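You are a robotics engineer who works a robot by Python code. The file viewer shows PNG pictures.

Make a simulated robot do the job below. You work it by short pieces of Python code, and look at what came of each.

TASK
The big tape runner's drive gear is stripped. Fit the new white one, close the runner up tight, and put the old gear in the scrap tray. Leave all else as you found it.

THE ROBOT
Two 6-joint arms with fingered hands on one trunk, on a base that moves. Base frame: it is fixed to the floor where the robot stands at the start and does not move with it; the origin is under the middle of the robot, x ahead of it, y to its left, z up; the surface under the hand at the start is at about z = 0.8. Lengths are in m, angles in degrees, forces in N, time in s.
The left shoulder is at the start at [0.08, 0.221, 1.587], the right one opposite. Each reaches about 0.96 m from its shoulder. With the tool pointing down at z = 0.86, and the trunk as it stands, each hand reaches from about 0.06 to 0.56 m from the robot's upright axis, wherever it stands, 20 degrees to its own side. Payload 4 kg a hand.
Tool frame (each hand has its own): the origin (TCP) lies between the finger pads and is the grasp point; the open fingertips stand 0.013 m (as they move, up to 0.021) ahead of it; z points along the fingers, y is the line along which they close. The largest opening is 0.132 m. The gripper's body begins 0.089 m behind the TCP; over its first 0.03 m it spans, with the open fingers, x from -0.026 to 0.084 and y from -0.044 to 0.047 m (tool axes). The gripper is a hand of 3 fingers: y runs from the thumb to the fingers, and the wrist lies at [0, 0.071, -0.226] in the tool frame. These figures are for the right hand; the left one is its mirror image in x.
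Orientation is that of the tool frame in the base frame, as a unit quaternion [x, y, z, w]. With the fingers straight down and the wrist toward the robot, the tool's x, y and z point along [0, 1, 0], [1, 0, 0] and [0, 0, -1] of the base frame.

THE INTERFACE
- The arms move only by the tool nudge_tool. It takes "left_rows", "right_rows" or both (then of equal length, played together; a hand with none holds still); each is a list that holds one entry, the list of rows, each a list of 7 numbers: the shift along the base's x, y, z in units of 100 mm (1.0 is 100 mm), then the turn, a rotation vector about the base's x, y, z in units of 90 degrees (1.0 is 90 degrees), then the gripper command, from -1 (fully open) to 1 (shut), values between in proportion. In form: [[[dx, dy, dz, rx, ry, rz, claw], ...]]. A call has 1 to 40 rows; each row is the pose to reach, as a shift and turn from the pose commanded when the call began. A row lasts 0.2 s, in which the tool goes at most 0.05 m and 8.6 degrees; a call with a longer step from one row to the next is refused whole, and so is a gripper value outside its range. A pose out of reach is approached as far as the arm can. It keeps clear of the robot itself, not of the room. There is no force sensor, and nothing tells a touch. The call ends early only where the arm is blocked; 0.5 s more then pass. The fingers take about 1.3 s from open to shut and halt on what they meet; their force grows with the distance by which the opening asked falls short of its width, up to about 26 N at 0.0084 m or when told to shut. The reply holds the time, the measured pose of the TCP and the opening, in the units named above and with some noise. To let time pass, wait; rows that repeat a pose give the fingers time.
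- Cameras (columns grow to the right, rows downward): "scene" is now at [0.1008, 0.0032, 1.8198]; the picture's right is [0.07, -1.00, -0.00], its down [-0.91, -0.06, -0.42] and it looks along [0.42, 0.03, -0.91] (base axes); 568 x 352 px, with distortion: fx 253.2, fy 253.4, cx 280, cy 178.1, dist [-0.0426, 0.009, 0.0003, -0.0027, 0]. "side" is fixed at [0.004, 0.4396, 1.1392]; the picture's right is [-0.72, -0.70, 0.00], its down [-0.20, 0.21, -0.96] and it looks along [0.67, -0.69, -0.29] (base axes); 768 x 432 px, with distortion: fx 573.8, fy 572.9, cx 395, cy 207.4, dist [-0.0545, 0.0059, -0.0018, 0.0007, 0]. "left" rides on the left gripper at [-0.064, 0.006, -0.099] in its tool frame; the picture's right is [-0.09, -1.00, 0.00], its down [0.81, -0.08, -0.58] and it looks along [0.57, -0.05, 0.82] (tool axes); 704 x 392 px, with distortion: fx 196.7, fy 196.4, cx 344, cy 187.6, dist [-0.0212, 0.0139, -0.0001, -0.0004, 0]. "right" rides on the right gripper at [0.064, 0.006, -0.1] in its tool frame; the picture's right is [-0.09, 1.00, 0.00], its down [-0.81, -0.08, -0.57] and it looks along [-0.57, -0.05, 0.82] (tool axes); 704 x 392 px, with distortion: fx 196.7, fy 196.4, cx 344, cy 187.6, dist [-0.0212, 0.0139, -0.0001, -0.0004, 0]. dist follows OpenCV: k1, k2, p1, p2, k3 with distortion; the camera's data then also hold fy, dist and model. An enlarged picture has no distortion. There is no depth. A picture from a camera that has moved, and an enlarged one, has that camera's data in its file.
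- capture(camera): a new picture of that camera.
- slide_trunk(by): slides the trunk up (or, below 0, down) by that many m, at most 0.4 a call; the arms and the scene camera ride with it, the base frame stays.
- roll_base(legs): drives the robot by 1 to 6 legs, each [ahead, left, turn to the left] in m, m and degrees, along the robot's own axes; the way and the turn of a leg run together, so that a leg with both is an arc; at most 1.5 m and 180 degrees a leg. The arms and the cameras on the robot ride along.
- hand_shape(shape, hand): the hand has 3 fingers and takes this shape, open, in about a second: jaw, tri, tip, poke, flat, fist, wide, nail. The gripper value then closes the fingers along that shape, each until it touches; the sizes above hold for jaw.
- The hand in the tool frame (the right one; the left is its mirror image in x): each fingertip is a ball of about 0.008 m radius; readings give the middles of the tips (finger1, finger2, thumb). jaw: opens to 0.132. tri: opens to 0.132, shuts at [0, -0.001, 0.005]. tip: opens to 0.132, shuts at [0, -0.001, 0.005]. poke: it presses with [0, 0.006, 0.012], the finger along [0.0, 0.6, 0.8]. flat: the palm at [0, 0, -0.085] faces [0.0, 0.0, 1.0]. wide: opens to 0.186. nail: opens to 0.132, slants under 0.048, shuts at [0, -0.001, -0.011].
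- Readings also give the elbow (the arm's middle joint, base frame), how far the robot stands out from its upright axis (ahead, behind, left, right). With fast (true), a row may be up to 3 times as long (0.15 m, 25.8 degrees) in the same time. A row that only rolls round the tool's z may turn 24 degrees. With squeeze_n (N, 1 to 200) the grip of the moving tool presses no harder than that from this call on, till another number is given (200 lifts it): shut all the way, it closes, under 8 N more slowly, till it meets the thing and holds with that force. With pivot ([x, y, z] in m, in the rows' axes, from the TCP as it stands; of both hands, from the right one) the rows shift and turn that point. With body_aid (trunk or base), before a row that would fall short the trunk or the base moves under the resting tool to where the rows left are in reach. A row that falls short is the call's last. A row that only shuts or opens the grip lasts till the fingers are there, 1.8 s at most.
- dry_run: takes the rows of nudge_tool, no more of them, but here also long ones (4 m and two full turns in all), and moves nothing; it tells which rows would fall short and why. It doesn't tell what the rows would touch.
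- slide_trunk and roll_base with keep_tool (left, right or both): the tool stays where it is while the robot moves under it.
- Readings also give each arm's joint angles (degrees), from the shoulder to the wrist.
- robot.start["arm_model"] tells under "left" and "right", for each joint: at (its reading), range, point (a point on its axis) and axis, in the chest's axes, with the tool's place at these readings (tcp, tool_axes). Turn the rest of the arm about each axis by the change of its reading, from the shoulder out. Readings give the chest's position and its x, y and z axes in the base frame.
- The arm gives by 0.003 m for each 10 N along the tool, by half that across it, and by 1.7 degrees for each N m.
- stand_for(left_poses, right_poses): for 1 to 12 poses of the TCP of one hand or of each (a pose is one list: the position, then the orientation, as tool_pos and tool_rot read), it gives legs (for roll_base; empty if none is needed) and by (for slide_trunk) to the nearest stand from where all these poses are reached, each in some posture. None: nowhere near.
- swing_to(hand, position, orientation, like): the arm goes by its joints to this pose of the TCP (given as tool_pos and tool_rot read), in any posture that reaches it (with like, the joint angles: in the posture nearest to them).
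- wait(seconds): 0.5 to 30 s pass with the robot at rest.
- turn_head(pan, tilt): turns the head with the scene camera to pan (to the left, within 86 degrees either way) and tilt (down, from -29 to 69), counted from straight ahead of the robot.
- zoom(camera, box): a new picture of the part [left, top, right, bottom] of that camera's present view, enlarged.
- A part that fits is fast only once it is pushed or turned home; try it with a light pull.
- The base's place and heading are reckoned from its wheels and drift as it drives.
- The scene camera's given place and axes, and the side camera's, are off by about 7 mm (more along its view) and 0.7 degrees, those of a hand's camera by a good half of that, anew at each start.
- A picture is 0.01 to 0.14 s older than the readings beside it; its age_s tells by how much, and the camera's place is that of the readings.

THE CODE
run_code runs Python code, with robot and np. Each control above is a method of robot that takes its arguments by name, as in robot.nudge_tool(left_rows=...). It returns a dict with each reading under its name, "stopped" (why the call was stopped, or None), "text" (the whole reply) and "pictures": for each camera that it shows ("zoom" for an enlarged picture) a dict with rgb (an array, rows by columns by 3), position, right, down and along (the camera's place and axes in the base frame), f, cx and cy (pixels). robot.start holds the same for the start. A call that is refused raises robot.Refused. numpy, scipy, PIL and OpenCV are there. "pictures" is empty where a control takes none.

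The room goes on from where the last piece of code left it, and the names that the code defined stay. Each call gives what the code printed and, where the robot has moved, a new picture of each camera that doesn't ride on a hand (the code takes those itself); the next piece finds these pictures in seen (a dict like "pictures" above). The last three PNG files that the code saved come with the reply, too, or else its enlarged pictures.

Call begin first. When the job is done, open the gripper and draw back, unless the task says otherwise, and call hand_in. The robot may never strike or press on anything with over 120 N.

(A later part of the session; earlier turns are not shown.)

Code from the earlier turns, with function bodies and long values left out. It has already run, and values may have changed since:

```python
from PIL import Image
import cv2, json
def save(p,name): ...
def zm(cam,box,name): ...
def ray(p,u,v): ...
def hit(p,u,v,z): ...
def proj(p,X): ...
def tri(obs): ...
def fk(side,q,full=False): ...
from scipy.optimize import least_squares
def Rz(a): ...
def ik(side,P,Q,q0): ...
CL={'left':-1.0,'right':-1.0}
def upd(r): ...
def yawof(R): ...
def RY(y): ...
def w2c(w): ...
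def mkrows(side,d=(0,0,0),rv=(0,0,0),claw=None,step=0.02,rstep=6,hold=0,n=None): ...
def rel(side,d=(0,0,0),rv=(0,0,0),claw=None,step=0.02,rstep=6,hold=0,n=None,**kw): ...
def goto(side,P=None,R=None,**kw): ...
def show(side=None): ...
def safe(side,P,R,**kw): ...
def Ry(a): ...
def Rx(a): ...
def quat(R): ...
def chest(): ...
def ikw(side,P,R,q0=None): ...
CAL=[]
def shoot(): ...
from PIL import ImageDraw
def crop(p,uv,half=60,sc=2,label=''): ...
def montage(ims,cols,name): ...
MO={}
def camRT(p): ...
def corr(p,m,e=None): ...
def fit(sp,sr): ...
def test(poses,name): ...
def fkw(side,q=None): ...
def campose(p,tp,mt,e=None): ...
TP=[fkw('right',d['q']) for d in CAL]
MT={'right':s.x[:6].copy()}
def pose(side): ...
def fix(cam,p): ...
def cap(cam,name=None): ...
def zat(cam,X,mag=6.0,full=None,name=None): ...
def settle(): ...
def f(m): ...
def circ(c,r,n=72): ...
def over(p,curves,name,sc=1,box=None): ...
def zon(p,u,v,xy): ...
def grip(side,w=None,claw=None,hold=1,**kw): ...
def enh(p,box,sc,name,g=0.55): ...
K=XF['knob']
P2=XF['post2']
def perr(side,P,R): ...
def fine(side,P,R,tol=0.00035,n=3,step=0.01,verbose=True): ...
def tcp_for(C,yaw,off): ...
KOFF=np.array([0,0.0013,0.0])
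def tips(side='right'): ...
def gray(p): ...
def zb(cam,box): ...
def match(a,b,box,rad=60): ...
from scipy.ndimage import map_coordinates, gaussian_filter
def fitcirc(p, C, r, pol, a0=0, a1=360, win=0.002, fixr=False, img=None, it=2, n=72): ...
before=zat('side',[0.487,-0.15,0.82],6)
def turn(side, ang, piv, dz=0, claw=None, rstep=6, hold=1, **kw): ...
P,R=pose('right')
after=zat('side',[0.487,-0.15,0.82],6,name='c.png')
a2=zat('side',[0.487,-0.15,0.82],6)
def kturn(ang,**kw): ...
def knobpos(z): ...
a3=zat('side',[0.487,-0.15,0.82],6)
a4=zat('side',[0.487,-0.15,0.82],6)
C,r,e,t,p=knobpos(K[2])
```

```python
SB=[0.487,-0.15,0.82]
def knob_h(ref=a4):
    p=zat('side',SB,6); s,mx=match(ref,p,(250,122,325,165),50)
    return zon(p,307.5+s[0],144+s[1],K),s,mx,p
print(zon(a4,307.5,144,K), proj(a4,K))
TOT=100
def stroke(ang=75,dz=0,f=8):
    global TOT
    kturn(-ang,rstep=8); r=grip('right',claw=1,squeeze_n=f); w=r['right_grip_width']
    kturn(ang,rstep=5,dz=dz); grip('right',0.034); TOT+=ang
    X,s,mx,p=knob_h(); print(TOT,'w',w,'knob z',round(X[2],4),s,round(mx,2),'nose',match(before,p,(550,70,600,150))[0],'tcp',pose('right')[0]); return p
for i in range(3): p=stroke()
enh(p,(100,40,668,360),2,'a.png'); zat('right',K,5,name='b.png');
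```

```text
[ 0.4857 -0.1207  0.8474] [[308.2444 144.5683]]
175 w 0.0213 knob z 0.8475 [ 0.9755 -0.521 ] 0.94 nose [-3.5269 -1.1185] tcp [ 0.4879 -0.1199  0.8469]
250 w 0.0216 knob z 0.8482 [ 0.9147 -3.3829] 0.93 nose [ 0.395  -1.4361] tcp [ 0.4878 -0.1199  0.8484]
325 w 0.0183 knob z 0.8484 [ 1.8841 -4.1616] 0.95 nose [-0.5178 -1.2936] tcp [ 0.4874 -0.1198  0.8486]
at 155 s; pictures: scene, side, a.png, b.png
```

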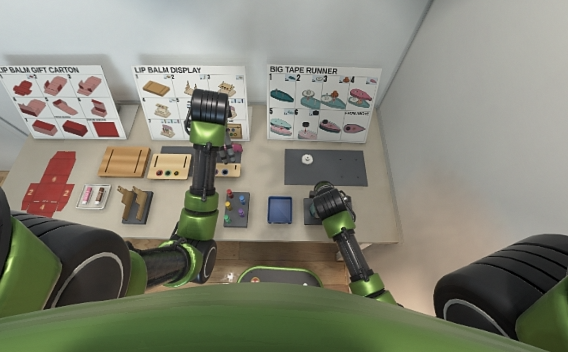

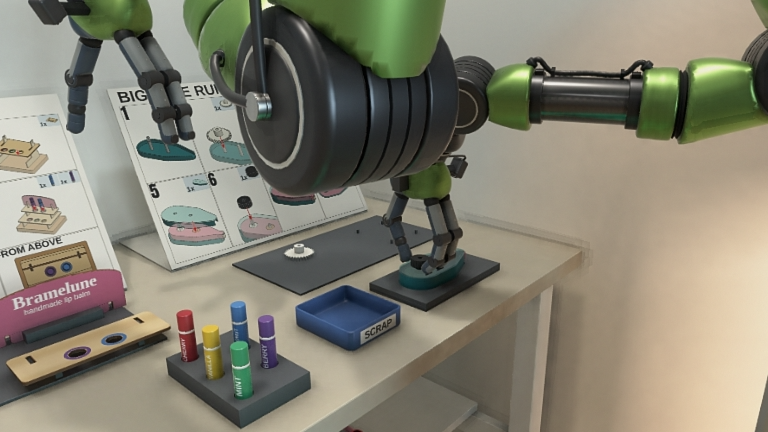

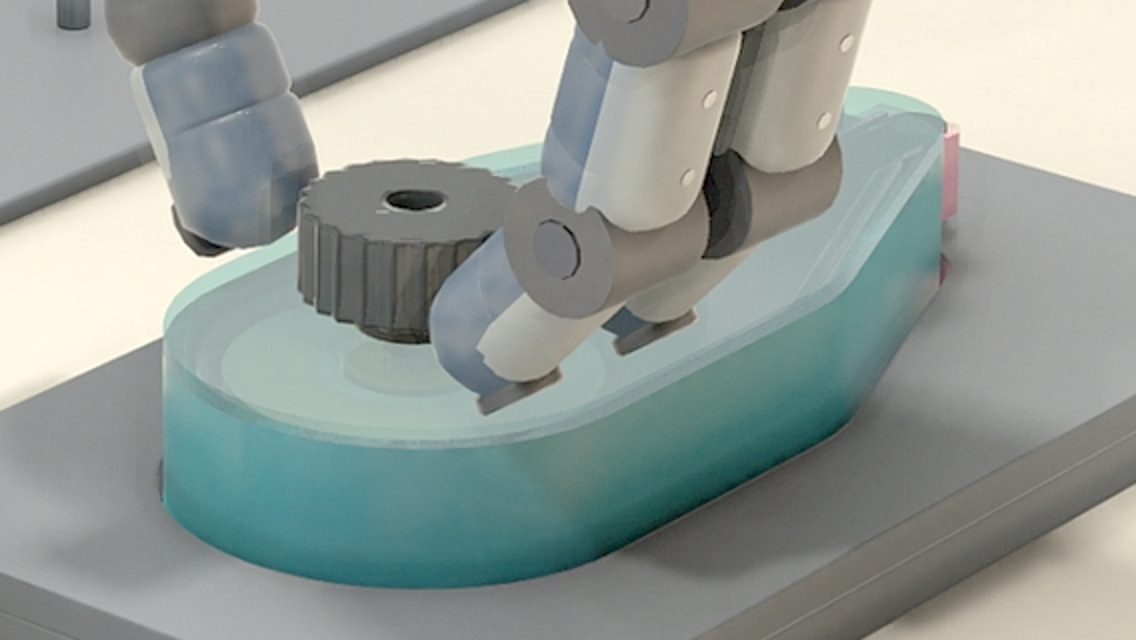

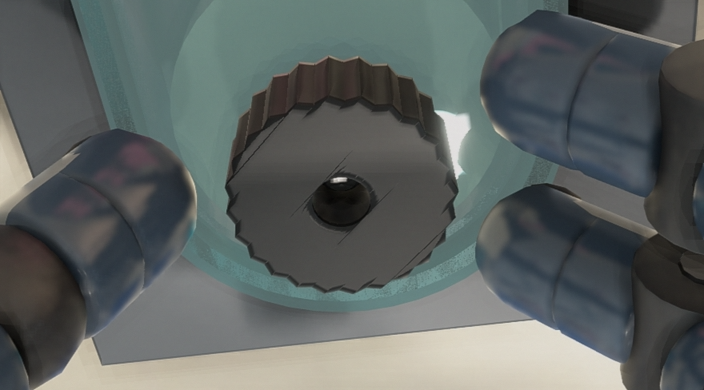

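```python
for i in range(6): p=stroke(dz=0.0003)
enh(p,(100,40,668,360),2,'a.png'); zat('right',K,5,name='b.png');
```

```text
400 w 0.0202 knob z 0.8481 [ 2.221 -3.02 ] 0.89 nose [-1.4561 -0.929 ] tcp [ 0.4875 -0.1199  0.8478]
475 w 0.0191 knob z 0.8486 [ 2.6423 -5.0641] 0.9 nose [ 0.8313 -1.256 ] tcp [ 0.4875 -0.1196  0.8476]
550 w 0.02 knob z 0.8491 [-0.0235 -6.959 ] 0.92 nose [ 0.0212 -1.3694] tcp [ 0.4882 -0.1196  0.8494]
625 w 0.0199 knob z 0.8491 [-1.6902 -7.2445] 0.93 nose [-0.4467 -0.8744] tcp [ 0.4877 -0.12    0.848 ]
700 w 0.0216 knob z 0.8492 [-1.5401 -7.5387] 0.92 nose [-1.6663 -0.97  ] tcp [ 0.4882 -0.119   0.8493]
775 w 0.0199 knob z 0.8492 [-1.3361 -7.3946] 0.92 nose [-3.6337 -1.2356] tcp [ 0.4879 -0.1198  0.8502]
at 209 s; pictures: scene, side, a.png, b.png
```

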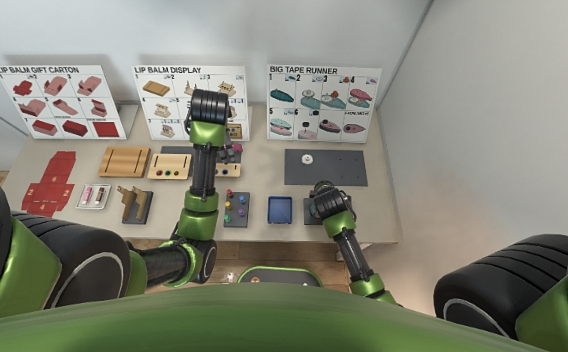

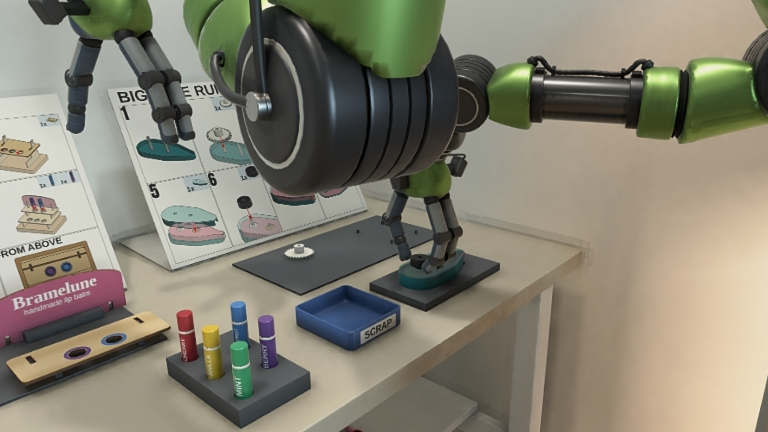

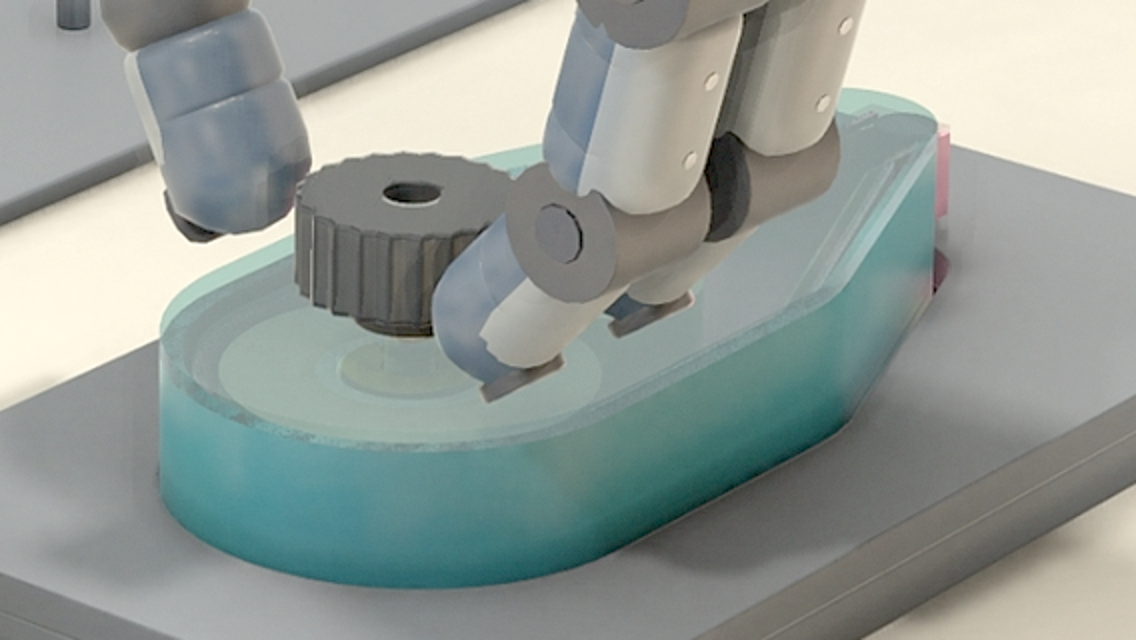

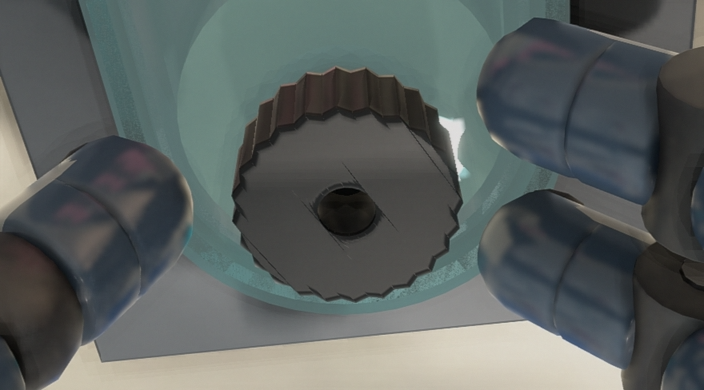

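```python
kturn(-5)
r=grip('right',claw=1,squeeze_n=8); print(r['right_grip_width'],r['right_fingertips'])
b0=zat('side',SB,6); show('right'); KGRASP=pose('right')
hk0=zat('right',pose('right')[0],5)
rel('right',(0,0,0.003),step=0.001,hold=1); b1=zat('side',SB,6); show('right')
print('nose',match(b0,b1,(550,70,600,150)),'round end',match(b0,b1,(170,200,300,340)),'knob',match(b0,b1,(245,120,310,180)))
montage([enh(b0,(100,40,668,360),1.6,None),enh(b1,(100,40,668,360),1.6,None)],1,'a.png')
```

```text
0.0193 [[0.0118, 0.0178, 0.0054], [-0.0122, 0.0173, 0.0064], [-0.0001, -0.018, 0.0041]]
right [ 0.4886 -0.1195  0.8498] yaw 174.6 z [ 0.0023 -0.0049 -1.    ] w 0.0193 q [-24.4, -18.2, 0.0, 109.2, -22.6, -57.1, -143.7]
right [ 0.4877 -0.1194  0.8517] yaw 174.6 z [ 0.0012 -0.0054 -1.    ] w 0.0191 q [-24.5, -18.3, 0.0, 109.6, -22.6, -57.5, -143.7]
nose (array([ 0.2465, -0.8818], dtype=float32), 0.9838690161705017) round end (array([ 1.4508, -0.8974], dtype=float32), 0.9399691224098206) knob (array([ 2.8889, -7.2422], dtype=float32), 0.9695204496383667)
at 212 s; pictures: scene, side, a.png
```

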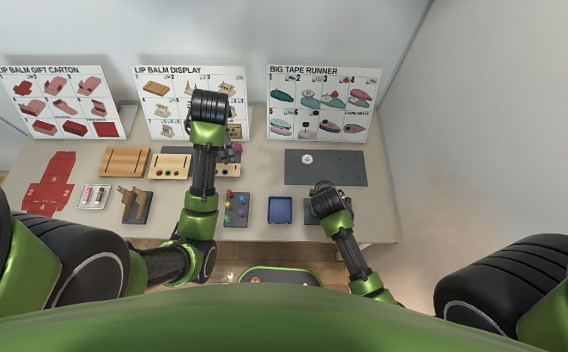

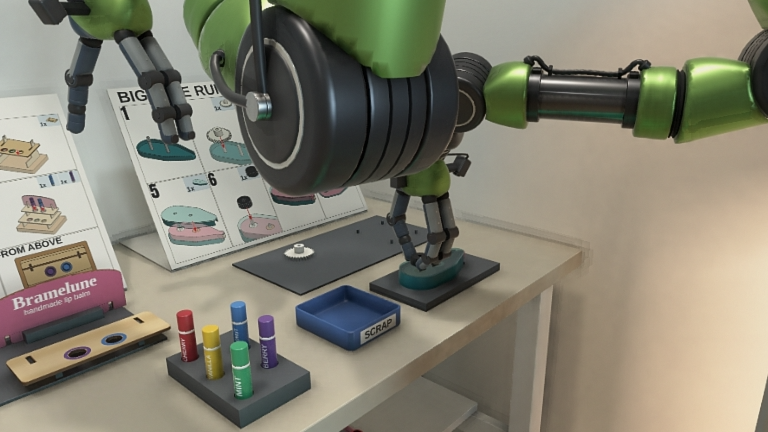

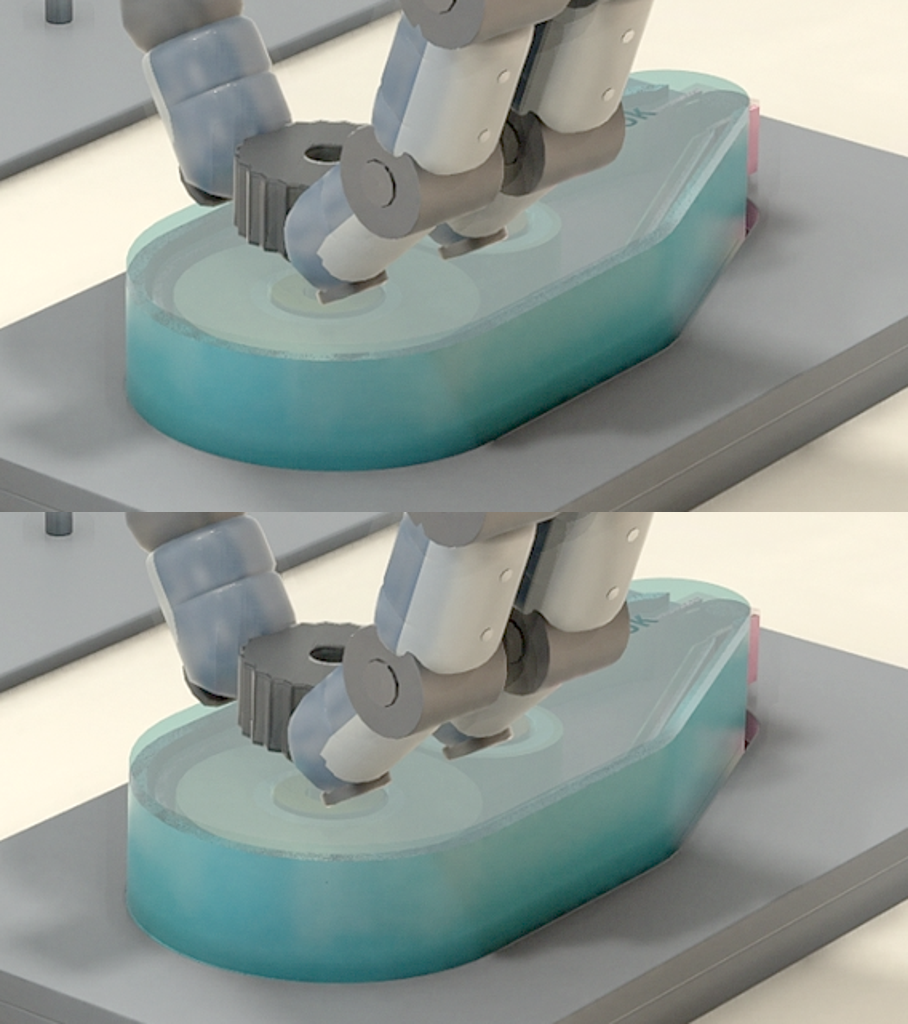

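```python
rel('right',(0,0,-0.003),step=0.001,hold=1); grip('right',0.034); kturn(5)
def stroke(ang=75,dz=0,f=8):
    global TOT
    kturn(-ang,rstep=8); r=grip('right',claw=1,squeeze_n=f); w=r['right_grip_width']
    kturn(ang,rstep=5,dz=dz); grip('right',0.034); TOT+=ang
    X,s,mx,p=knob_h(); c,mc=match(a4,p,(170,185,260,270),20)
    print(TOT,'w',w,'knob',np.round(s,1),'cover',np.round(c,1),round(mc,2),'rise mm',round(-(s[1]-c[1])/4.1+0.28,2),'nose',np.round(match(before,p,(550,70,600,150))[0],1),'tcp',pose('right')[0]); return p
for i in range(6): p=stroke(dz=0.0002)
enh(p,(100,40,668,360),2,'a.png'); zat('right',K,5,name='b.png');
```

```text
850 w 0.0202 knob [ 2.3 -7.9] cover [ 4.  -1.7] 0.92 rise mm 1.8 nose [-2.6 -1.2] tcp [ 0.4873 -0.1204  0.8505]
925 w 0.0206 knob [-1.8 -9.3] cover [-0.7 -0.1] 0.96 rise mm 2.54 nose [-2.7 -1.1] tcp [ 0.4879 -0.1195  0.8499]
1000 w 0.0203 knob [ 2.6 -9.9] cover [ 1.  -0.3] 0.96 rise mm 2.63 nose [-2.6 -1.1] tcp [ 0.4863 -0.1197  0.8498]
1075 w 0.0169 knob [  4.5 -12.6] cover [ 3.4 -1.7] 0.96 rise mm 2.93 nose [ 1.1 -1.5] tcp [ 0.4881 -0.1191  0.8498]
1150 w 0.0207 knob [ -1.4 -12.7] cover [-0.4 -1.1] 0.94 rise mm 3.12 nose [-0.7 -0.9] tcp [ 0.4873 -0.1191  0.8504]
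1225 w 0.019 knob [ -2.7 -12.1] cover [-0.4 -0.3] 0.96 rise mm 3.16 nose [-2.  -0.8] tcp [ 0.4872 -0.1194  0.8512]
at 270 s; pictures: scene, side, a.png, b.png
```

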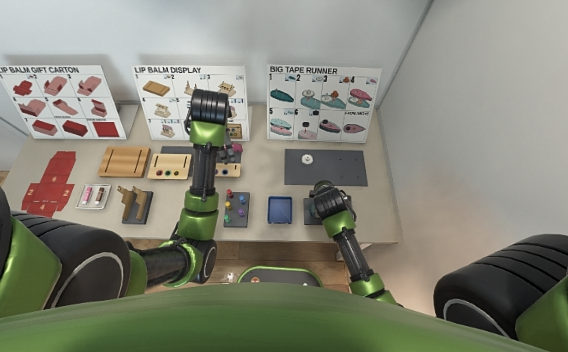

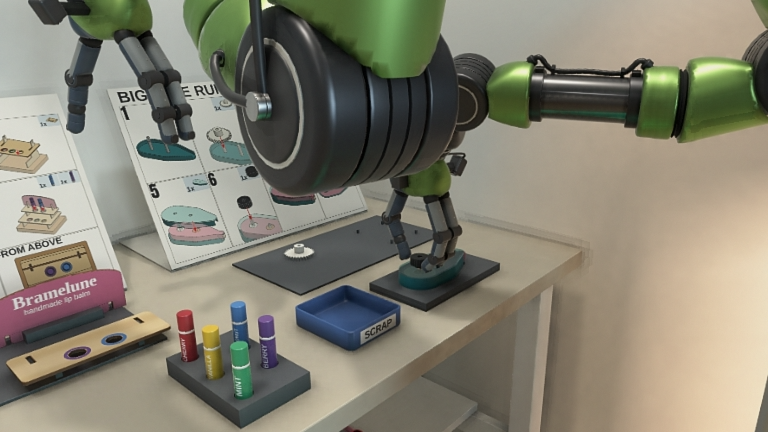

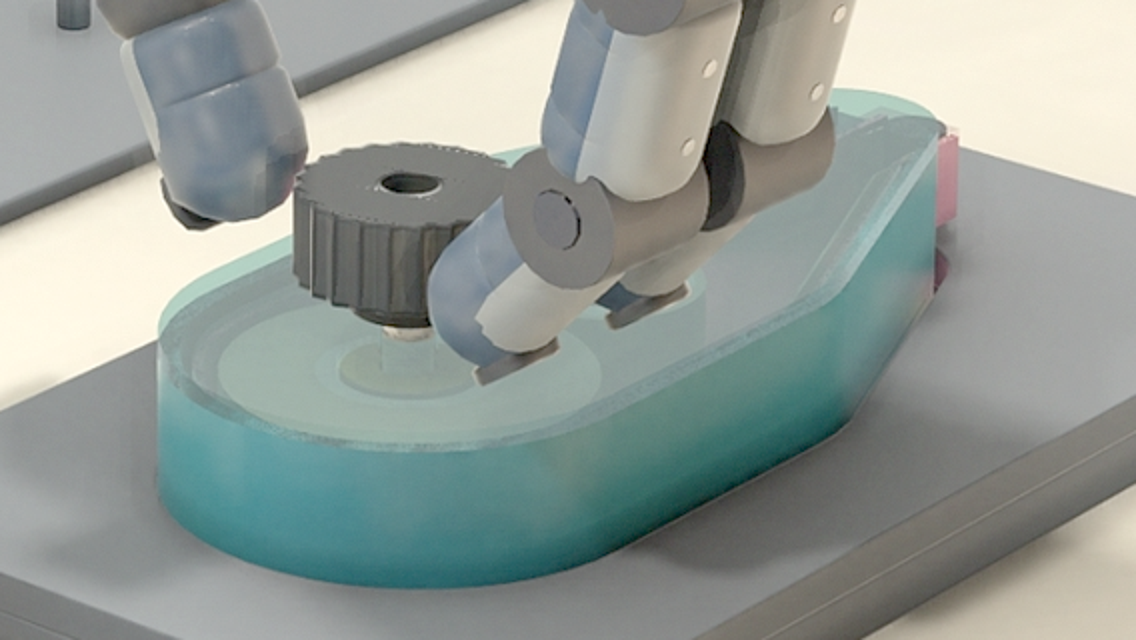

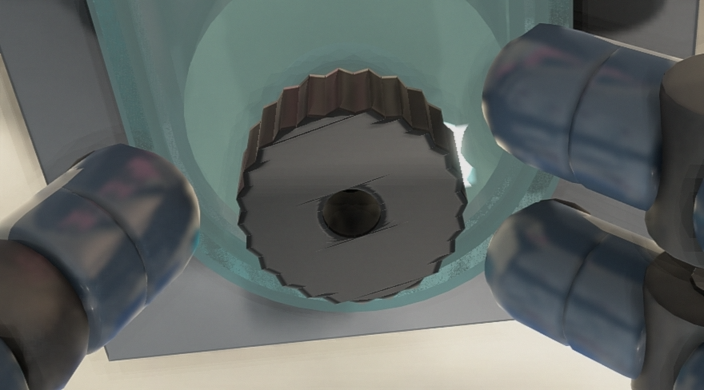

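```python
ob=[]
for i,c in ((8,(720,280)),(4,(891,92)),(3,(689,86)),(1,(337,87))):
    o=MO['a.png'][i][2]; ob.append((campose(CAL[i]['z']['knob'],TP[i],MT['right']),c[0]-200*(i%5)+o[0],c[1]-200*(i//5)+o[1]))
print(tri(ob))
def stroke(ang=75,dz=0,f=8,test=False):
    global TOT
    kturn(-ang,rstep=8); r=grip('right',claw=1,squeeze_n=f); w=r['right_grip_width']
    kturn(ang,rstep=5,dz=dz); TOT+=ang
    if test:
        b0=zat('side',SB,6); rel('right',(0,0,0.0025),step=0.001,hold=1); b1=zat('side',SB,6)
        c,mc=match(b0,b1,(170,185,260,270),20); k,mk=match(b0,b1,(240,95,300,160),25); print('   lift test: cover',np.round(c,1),'knob',np.round(k,1))
        if k[1]<-5 and c[1]>-1.5: print('FREE'); return b1,True
        rel('right',(0,0,-0.0025),step=0.001,hold=1)
    grip('right',0.034)
    X,s,mx,p=knob_h(); c,mc=match(a4,p,(170,185,260,270),20)
    print(TOT,'w',w,'knob',np.round(s,1),'cover',np.round(c,1),round(mc,2),'rise mm',round(-(s[1]-c[1])/4.1+0.28,2),'nose',np.round(match(before,p,(550,70,600,150))[0],1),'tcp',pose('right')[0]); return p,False
for i in range(8):
    p,free=stroke(dz=0.00021,test=(i%2==1))
    if free: break
enh(p,(100,40,668,360),2,'a.png'); zat('right',K,5,name='b.png');
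```

```text
(array([ 0.4858, -0.1207,  0.8425]), [0.26, 0.22, 0.09, 0.16])
1300 w 0.021 knob [ -0.4 -14. ] cover [-0.9 -0.3] 0.95 rise mm 3.63 nose [-1.9 -1. ] tcp [ 0.4867 -0.1198  0.8514]
   lift test: cover [-0.8 -3.9] knob [-0.6 -4.8]
1375 w 0.0183 knob [ -2.7 -13.7] cover [-0.2 -0.2] 0.96 rise mm 3.56 nose [-3.2 -1. ] tcp [ 0.488  -0.1192  0.851 ]
1450 w 0.0202 knob [  0.2 -14.9] cover [ 1.7 -1.1] 0.92 rise mm 3.65 nose [-2. -1.] tcp [ 0.4873 -0.1191  0.8513]
   lift test: cover [-0.9 -0.6] knob [-0.8 -9.5]
FREE
at 308 s; pictures: scene, side, a.png, b.png
```

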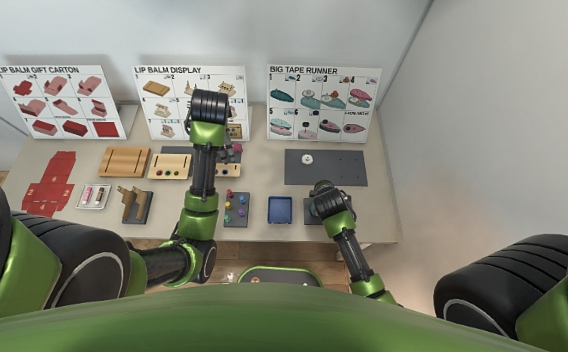

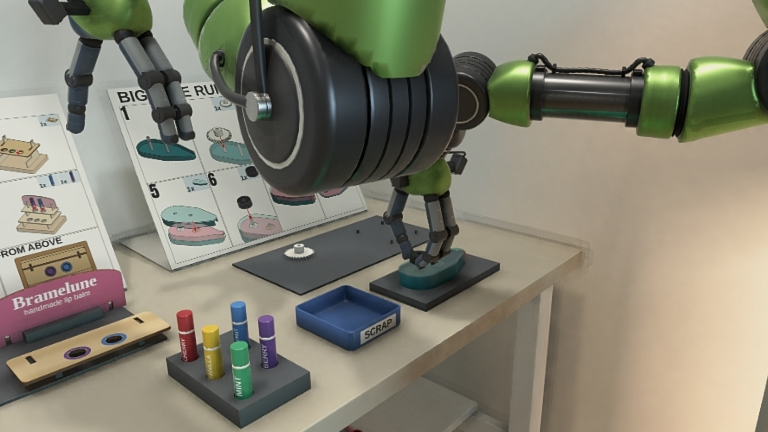

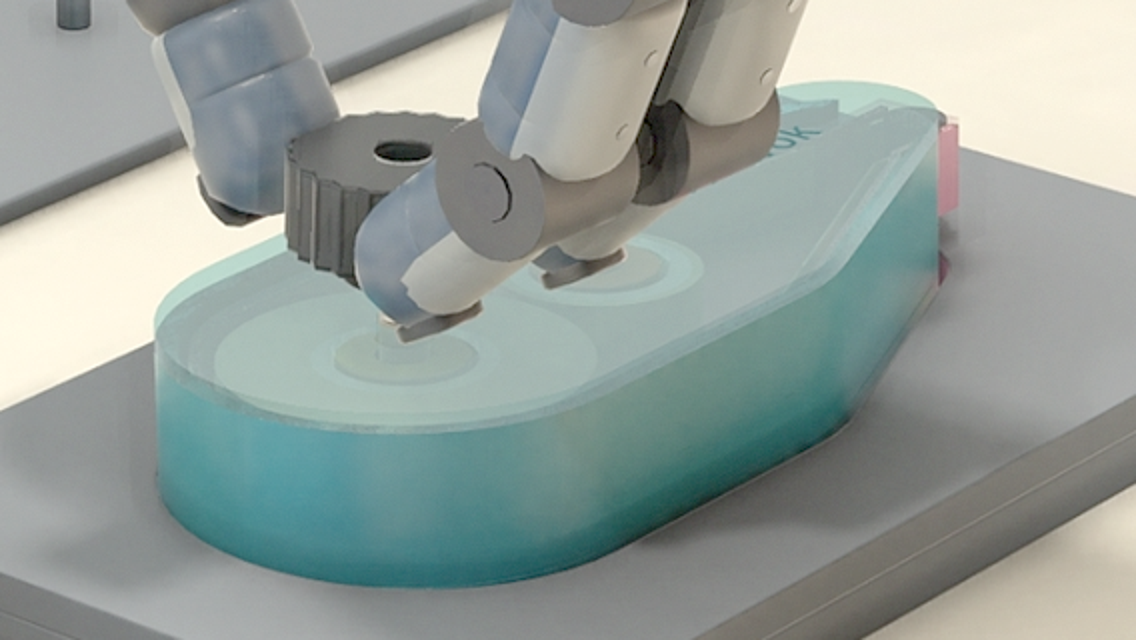

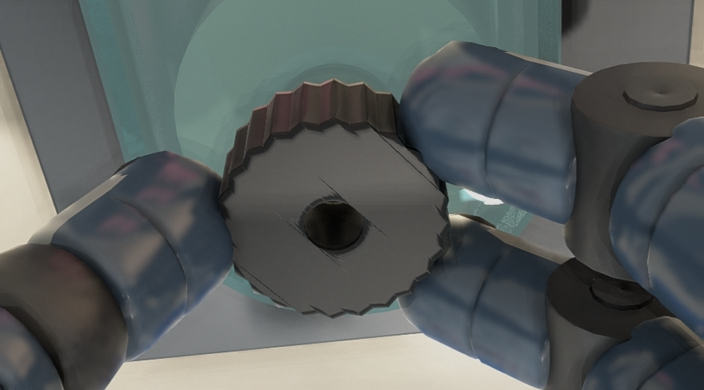

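```python
def rimv(p,u0=290,u1=330,v0=235,v1=285):
    a=np.asarray(p['rgb']).astype(float)[v0:v1,u0:u1,0].mean(1); d=-np.gradient(gaussian_filter(a,1.0)); j=int(np.argmax(d[1:-1]))+1
    return v0+j+0.5*(d[j-1]-d[j+1])/(d[j-1]-2*d[j]+d[j+1])
print(rimv(p),rimv(a4),rimv(before),rimv(b0),rimv(b1))
rel('right',(0,0,-0.0025),step=0.001,hold=1); grip('right',0.034)
def stroke(ang=75,dz=0,f=8,test=False):
    global TOT
    kturn(-ang,rstep=8); r=grip('right',claw=1,squeeze_n=f); w=r['right_grip_width']
    kturn(ang,rstep=5,dz=dz); TOT+=ang
    if test:
        b0=zat('side',SB,6); rel('right',(0,0,0.0025),step=0.001,hold=1); b1=zat('side',SB,6)
        k,mk=match(b0,b1,(240,95,300,160),25); print('   lift test: rim',round(rimv(b0),1),round(rimv(b1),1),'knob',np.round(k,1))
        if k[1]<-5 and rimv(b1)>262.5: print('FREE?'); return b1,True
        rel('right',(0,0,-0.0025),step=0.001,hold=1)
    grip('right',0.034)
    X,s,mx,p=knob_h(); c=rimv(p)-rimv(a4)
    print(TOT,'w',w,'knob',np.round(s,1),'rim',round(c,1),'rise mm',round(-(s[1]-c)/4.1+0.28,2),'nose',np.round(match(before,p,(550,70,600,150))[0],1),'tcp',pose('right')[0]); return p,False
for i in range(8):
    p,free=stroke(dz=0.00021,test=(i%2==1))
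    if free: break
enh(p,(100,40,668,360),2,'a.png'); zat('right',K,5,name='b.png');
```

```text
256.1444874464409 265.74966223748356 266.5412800343414 264.94391209964203 253.1568656525413
1600 w 0.02 knob [ -2.4 -15.1] rim -0.1 rise mm 3.95 nose [3.7 1. ] tcp [ 0.4876 -0.1191  0.8516]
   lift test: rim 262.4 258.1 knob [-1.7 -6.8]
1675 w 0.0195 knob [ -3.6 -16.7] rim -1.9 rise mm 3.89 nose [6.  0.9] tcp [ 0.4873 -0.119   0.8515]
1750 w 0.0203 knob [ -4.7 -16.1] rim -1.7 rise mm 3.81 nose [6.2 1. ] tcp [ 0.4873 -0.1179  0.8529]
   lift test: rim 264.9 259.7 knob [  4.5 -11.6]
1825 w 0.0187 knob [ -2.2 -15.8] rim -0.9 rise mm 3.93 nose [6.2 1.6] tcp [ 0.4877 -0.1188  0.8518]
1900 w 0.0193 knob [ -4.8 -16.1] rim -1.3 rise mm 3.9 nose [5.7 1.4] tcp [ 0.4882 -0.1183  0.8521]
   lift test: rim 259.6 253.3 knob [-4.5 -6.4]
1975 w 0.0205 knob [ -5.1 -16.1] rim -1.3 rise mm 3.88 nose [4.9 1.1] tcp [ 0.489  -0.1181  0.8525]
2050 w 0.0203 knob [ -1.3 -16.4] rim -5.9 rise mm 2.84 nose [7.  1.7] tcp [ 0.4865 -0.1178  0.8533]
   lift test: rim 265.0 265.1 knob [ 0.8 -5.7]
FREE?
at 389 s; pictures: scene, side, a.png, b.png
```

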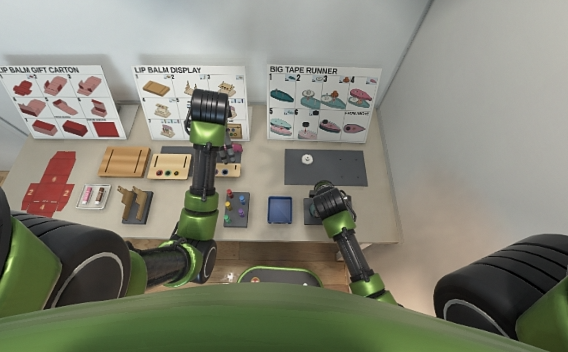

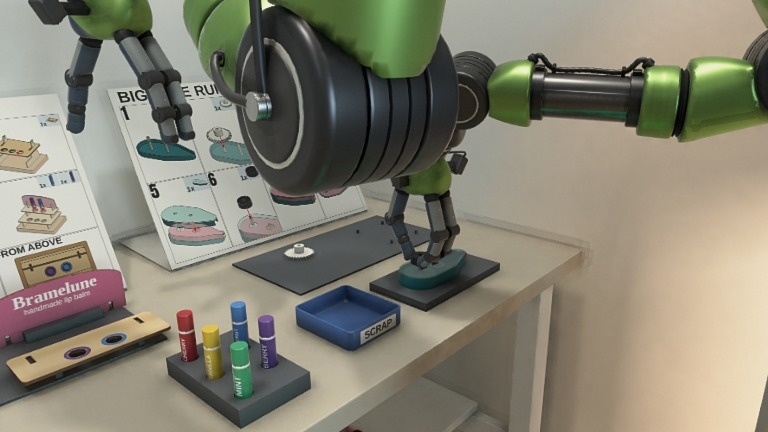

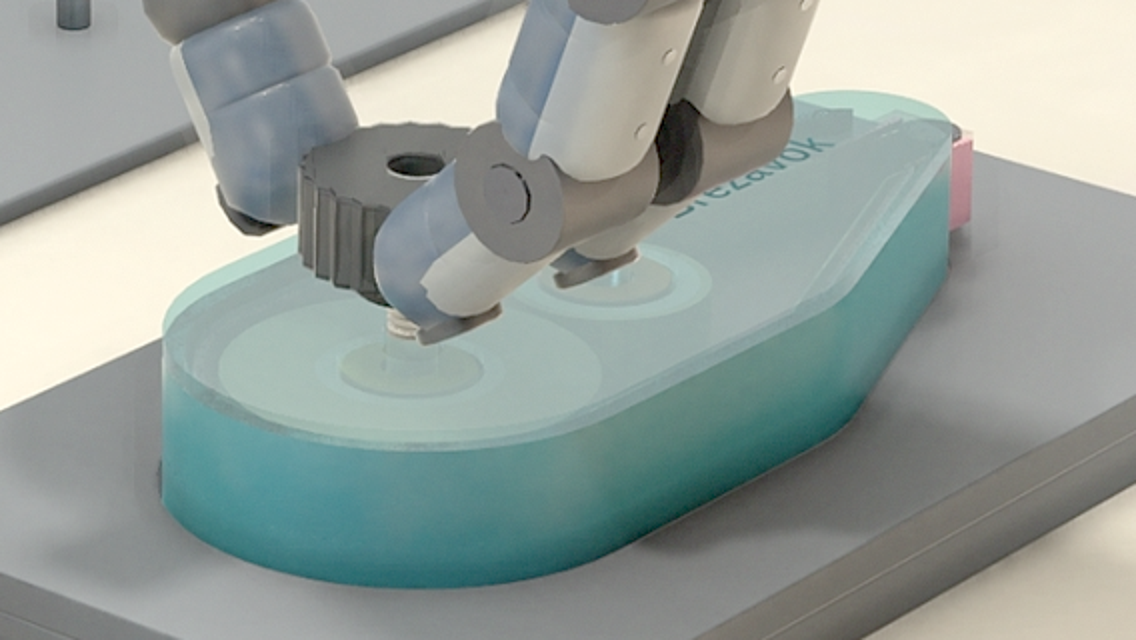

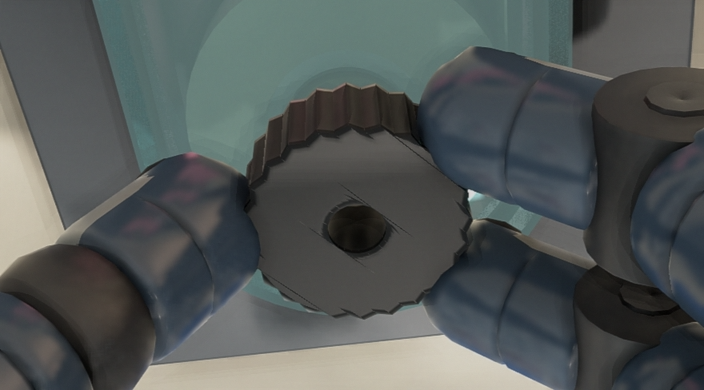

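```python
for i in range(6):
    rel('right',(0,0,0.002),step=0.001,hold=1); p=zat('side',SB,6); v=rimv(p); print(pose('right')[0],round(v,1))
    if v<260: break
enh(p,(100,0,668,360),2,'a.png'); zat('right',pose('right')[0],5,name='b.png');
```

```text
[ 0.4862 -0.1182  0.8567] 266.2
[ 0.4875 -0.1177  0.8591] 261.6
[ 0.4872 -0.1192  0.8604] 261.7
[ 0.4877 -0.1182  0.8632] 266.3
[ 0.4878 -0.1199  0.8652] 261.7
[ 0.487  -0.1191  0.8678] 266.3
at 394 s; pictures: scene, side, a.png, b.png
```

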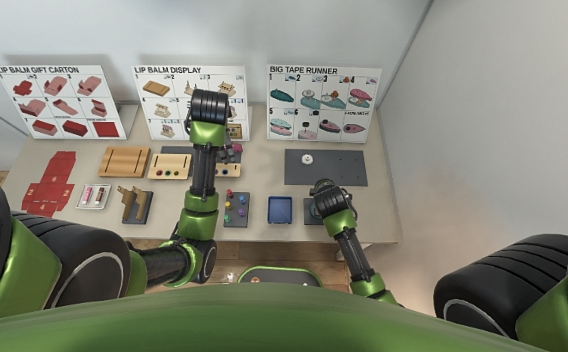

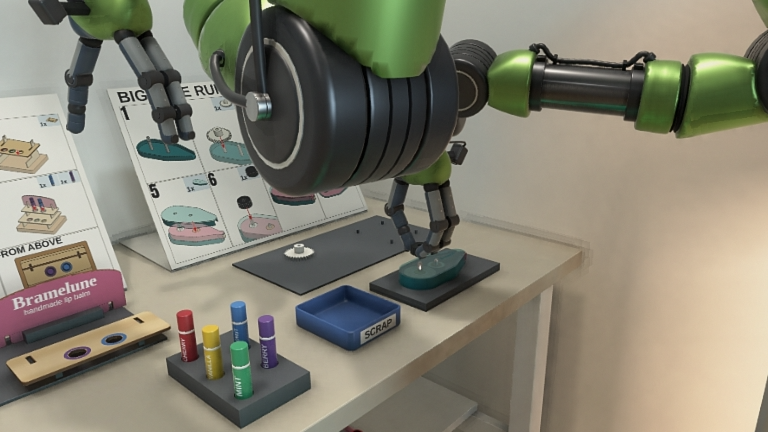

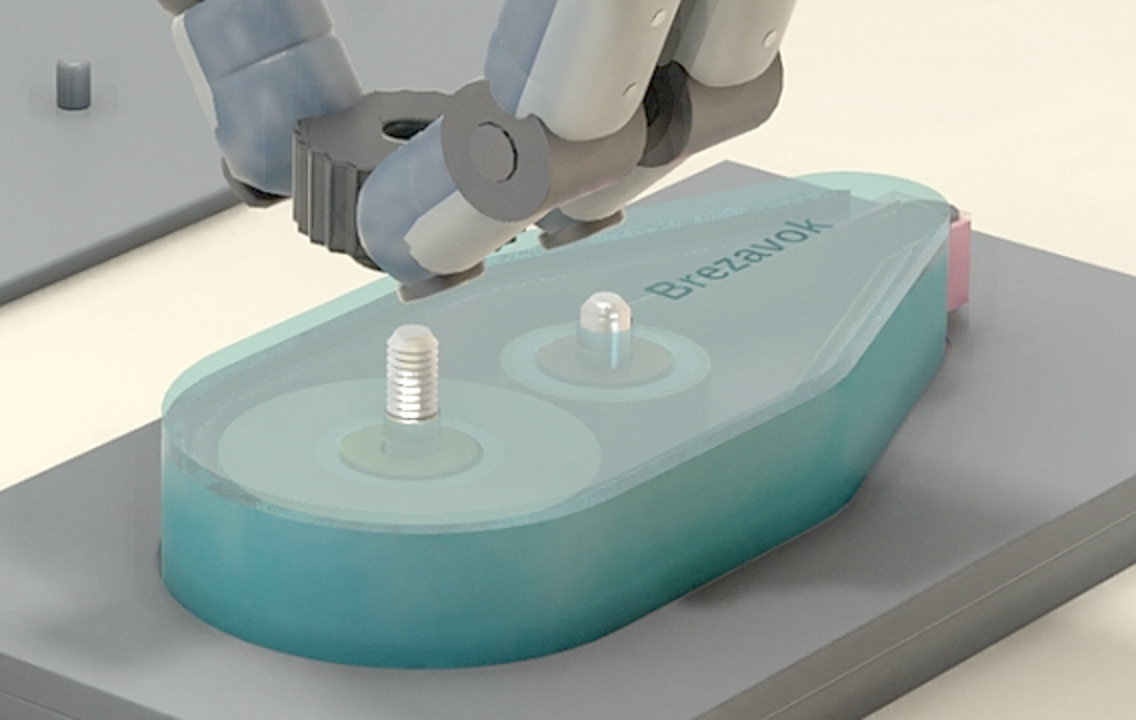

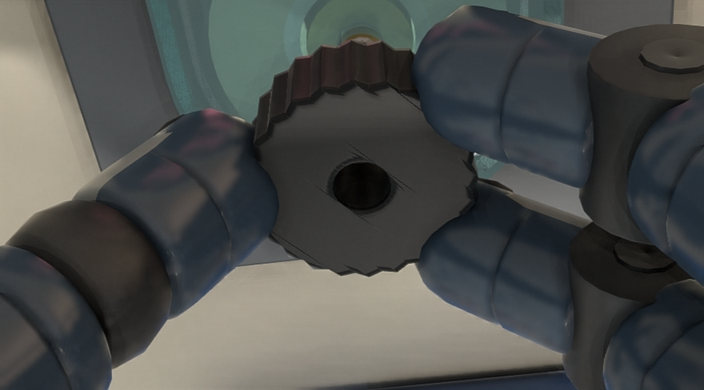

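```python
ph=zat('right',pose('right')[0],5)
X,e=tri([(p,305,64.5),(ph,362,186)]); P,R=pose('right'); kin=R.T@(X-P); print(X,e,kin)
print('post1 top',zon(p,306.5,165,K),'post2',zon(p,402.5,148.5,P2))
MATZ=0.8047
rel('right',(0,0,0.03))
KP=np.array([0.675,-0.25])
safe('right',[0.675,-0.25,0.88],RY(150))
ztcp=MATZ+0.0167+kin[2]
goto('right',[0.675,-0.25,ztcp+0.006],RY(150),step=0.01,hold=1); show('right')
zat('side',[0.675,-0.25,0.815],6,name='a.png'); zat('right',pose('right')[0],3,name='b.png'); print(ztcp)
```

```text
[ 0.4858 -0.1197  0.867 ] [0.02, 0.02] [0.0006 0.0012 0.0008]
post1 top [ 0.4859 -0.1206  0.8422] post2 [ 0.4873 -0.157   0.8352]
right [ 0.6764 -0.248   0.8281] yaw 149.9 z [ 0.0067  0.0011 -1.    ] w 0.0171 q [-0.9, 8.8, 0.0, 77.9, -24.3, -53.3, -140.1]
0.8222065803327646
at 399 s; pictures: scene, side, a.png, b.png
```

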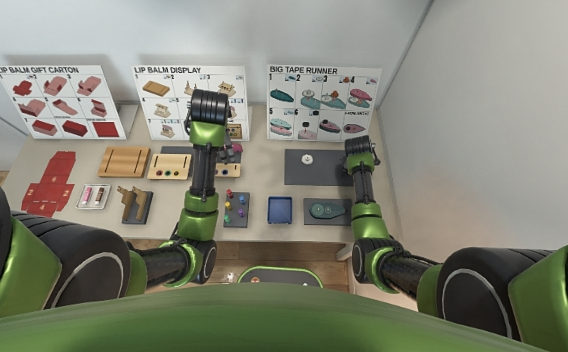

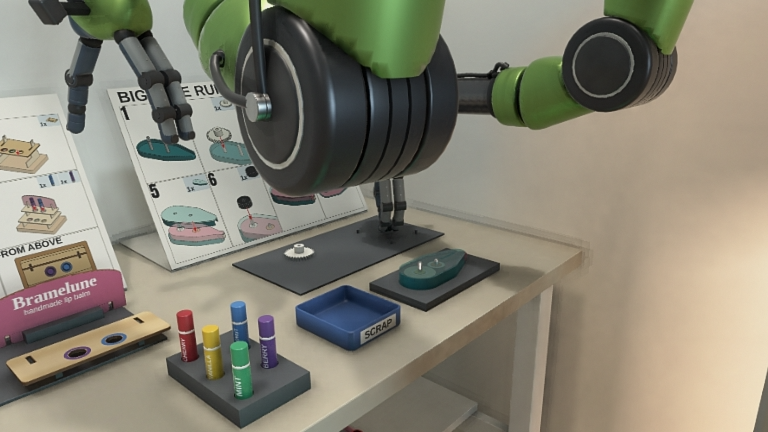

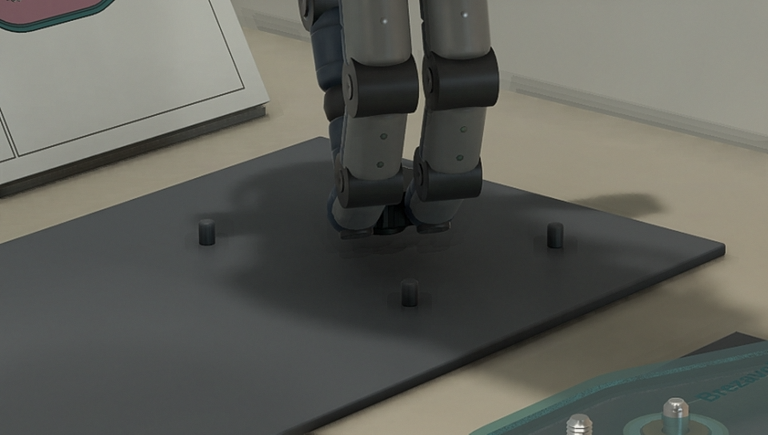

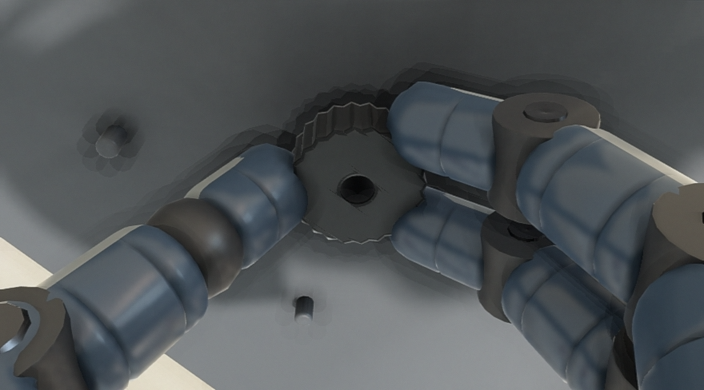

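```python
rel('right',(0,0,ztcp-0.0005-pose('right')[0][2]),step=0.002,hold=1); show('right')
s0_=zat('side',[0.675,-0.25,0.815],6)
grip('right',0.027); grip('right',0.036)
rel('right',(0,0,0.03),step=0.008); 
s1_=zat('side',[0.675,-0.25,0.815],6); kp=zat('right',[0.675,-0.25,0.82],5)
montage([enh(s0_,(200,100,600,350),2,None),enh(s1_,(200,100,600,350),2,None)],1,'a.png')
rel('right',(0,0,0.03))
grip('right',0.085)
safe('right',[0.487,-0.14,0.89],RY(182.4)); settle(); show('right')
cv=zat('right',[0.487,-0.158,0.83],1.9,name='b.png')
```

```text
right [ 0.6756 -0.2498  0.8218] yaw 149.9 z [ 0.0057  0.0002 -1.    ] w 0.0171 q [-0.7, 8.9, 0.0, 76.7, -24.6, -52.3, -139.7]
right [ 0.4863 -0.1396  0.89  ] yaw -177.6 z [-0.0024  0.0012 -1.    ] w 0.0859 q [-18.0, -20.4, 0.0, 117.6, -11.5, -59.0, -161.8]
at 410 s; pictures: scene, side, a.png, b.png
```

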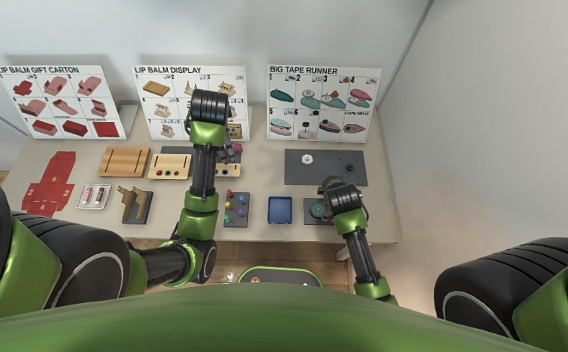

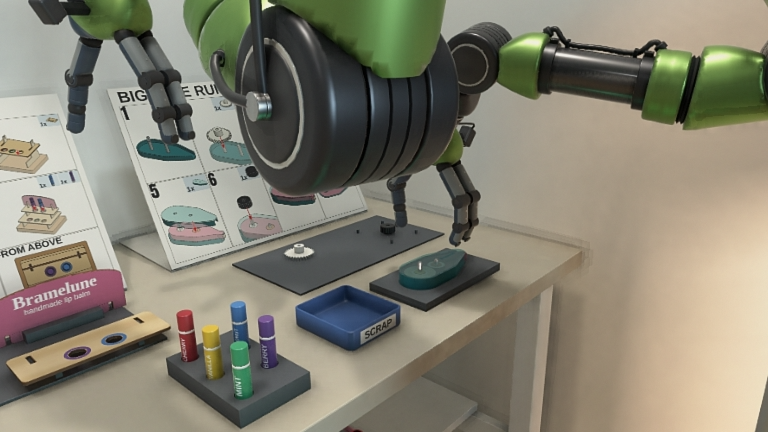

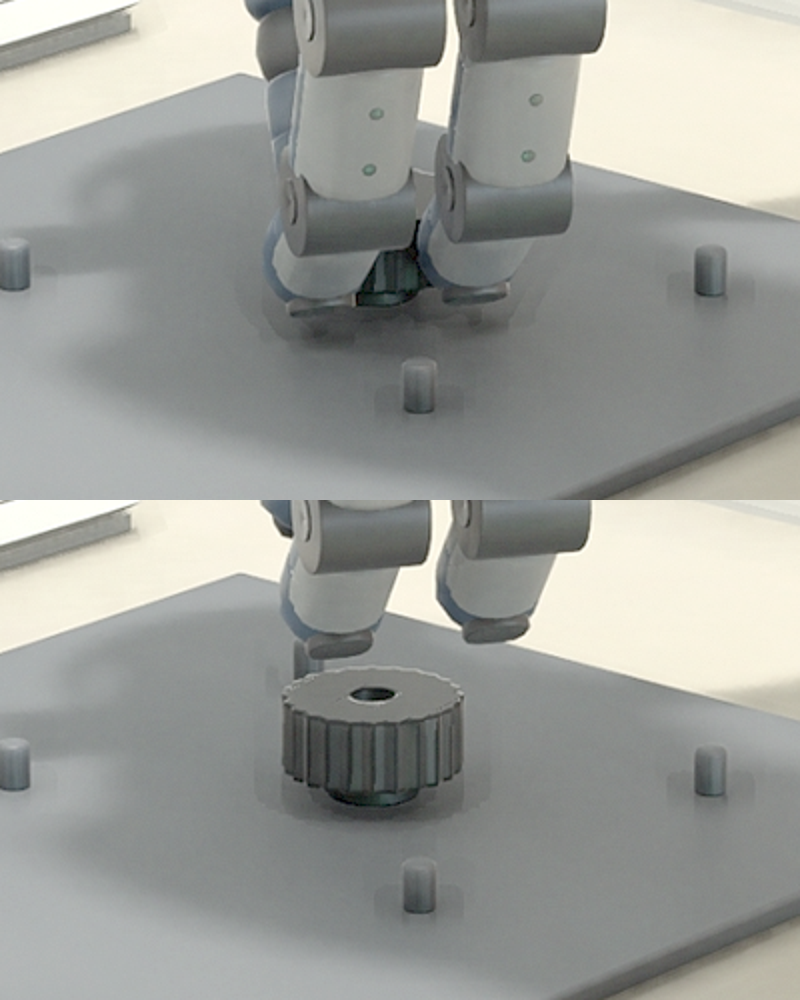

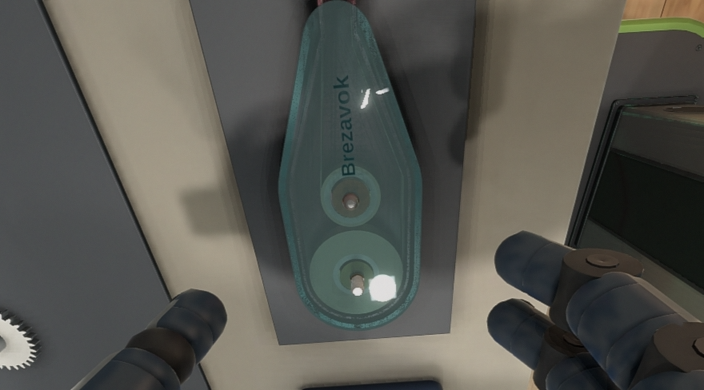

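```python
def topv(p,C,z,w=0.16,h=0.09,res=0.00015,ang=2.4,name=None,g=0.6,marks=()):
    # picture right = along the runner toward its nose, picture up = +x side
    ex=Rz(ang)@np.array([0,-1.,0]); ey=Rz(ang)@np.array([-1.,0,0]); W=int(w/res); H=int(h/res)
    uu,vv=np.meshgrid((np.arange(W)-W/2)*res,(np.arange(H)-H/2)*res)
    X=np.array([C[0],C[1],z])+uu.reshape(-1,1)*ex+vv.reshape(-1,1)*ey
    uv=proj(p,X).astype(np.float32).reshape(H,W,2)
    a=cv2.remap(np.asarray(p['rgb']).astype(np.uint8),uv[...,0],uv[...,1],cv2.INTER_CUBIC).astype(float)
    a=255*np.clip(a/np.percentile(a,99),0,1)**g
    im=Image.fromarray(a.astype(np.uint8)); d=ImageDraw.Draw(im)
    for k in range(-20,21):
        u=W/2+k*0.01/res; v=H/2+k*0.01/res
        if 0<=u<W: d.line([u,0,u,8],fill=(255,0,0)); d.text((u+2,8),str(k*10),fill=(255,255,0))
        if 0<=v<H: d.line([0,v,8,v],fill=(255,0,0)); d.text((9,v),str(k*10),fill=(255,255,0))
    for c in marks:
        for X in np.atleast_2d(c):
            q=X-np.array([C[0],C[1],z]); u=W/2+q@ex/res; v=H/2+q@ey/res; d.ellipse([u-.8,v-.8,u+.8,v+.8],fill=(255,0,0))
    if name: im.save(name)
    return im
KNOBREST=tri([(s1_,386.5,197),(kp,*proj(kp,[0.675,-0.25,0.82])[0])])
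topv(cv,K,0.8305,w=0.21,h=0.08,name='a.png',marks=[circ([K[0],K[1],0.8305],0.029)])
save(kp,'b.png')
```

```text
at 410 s; pictures: a.png, b.png
```

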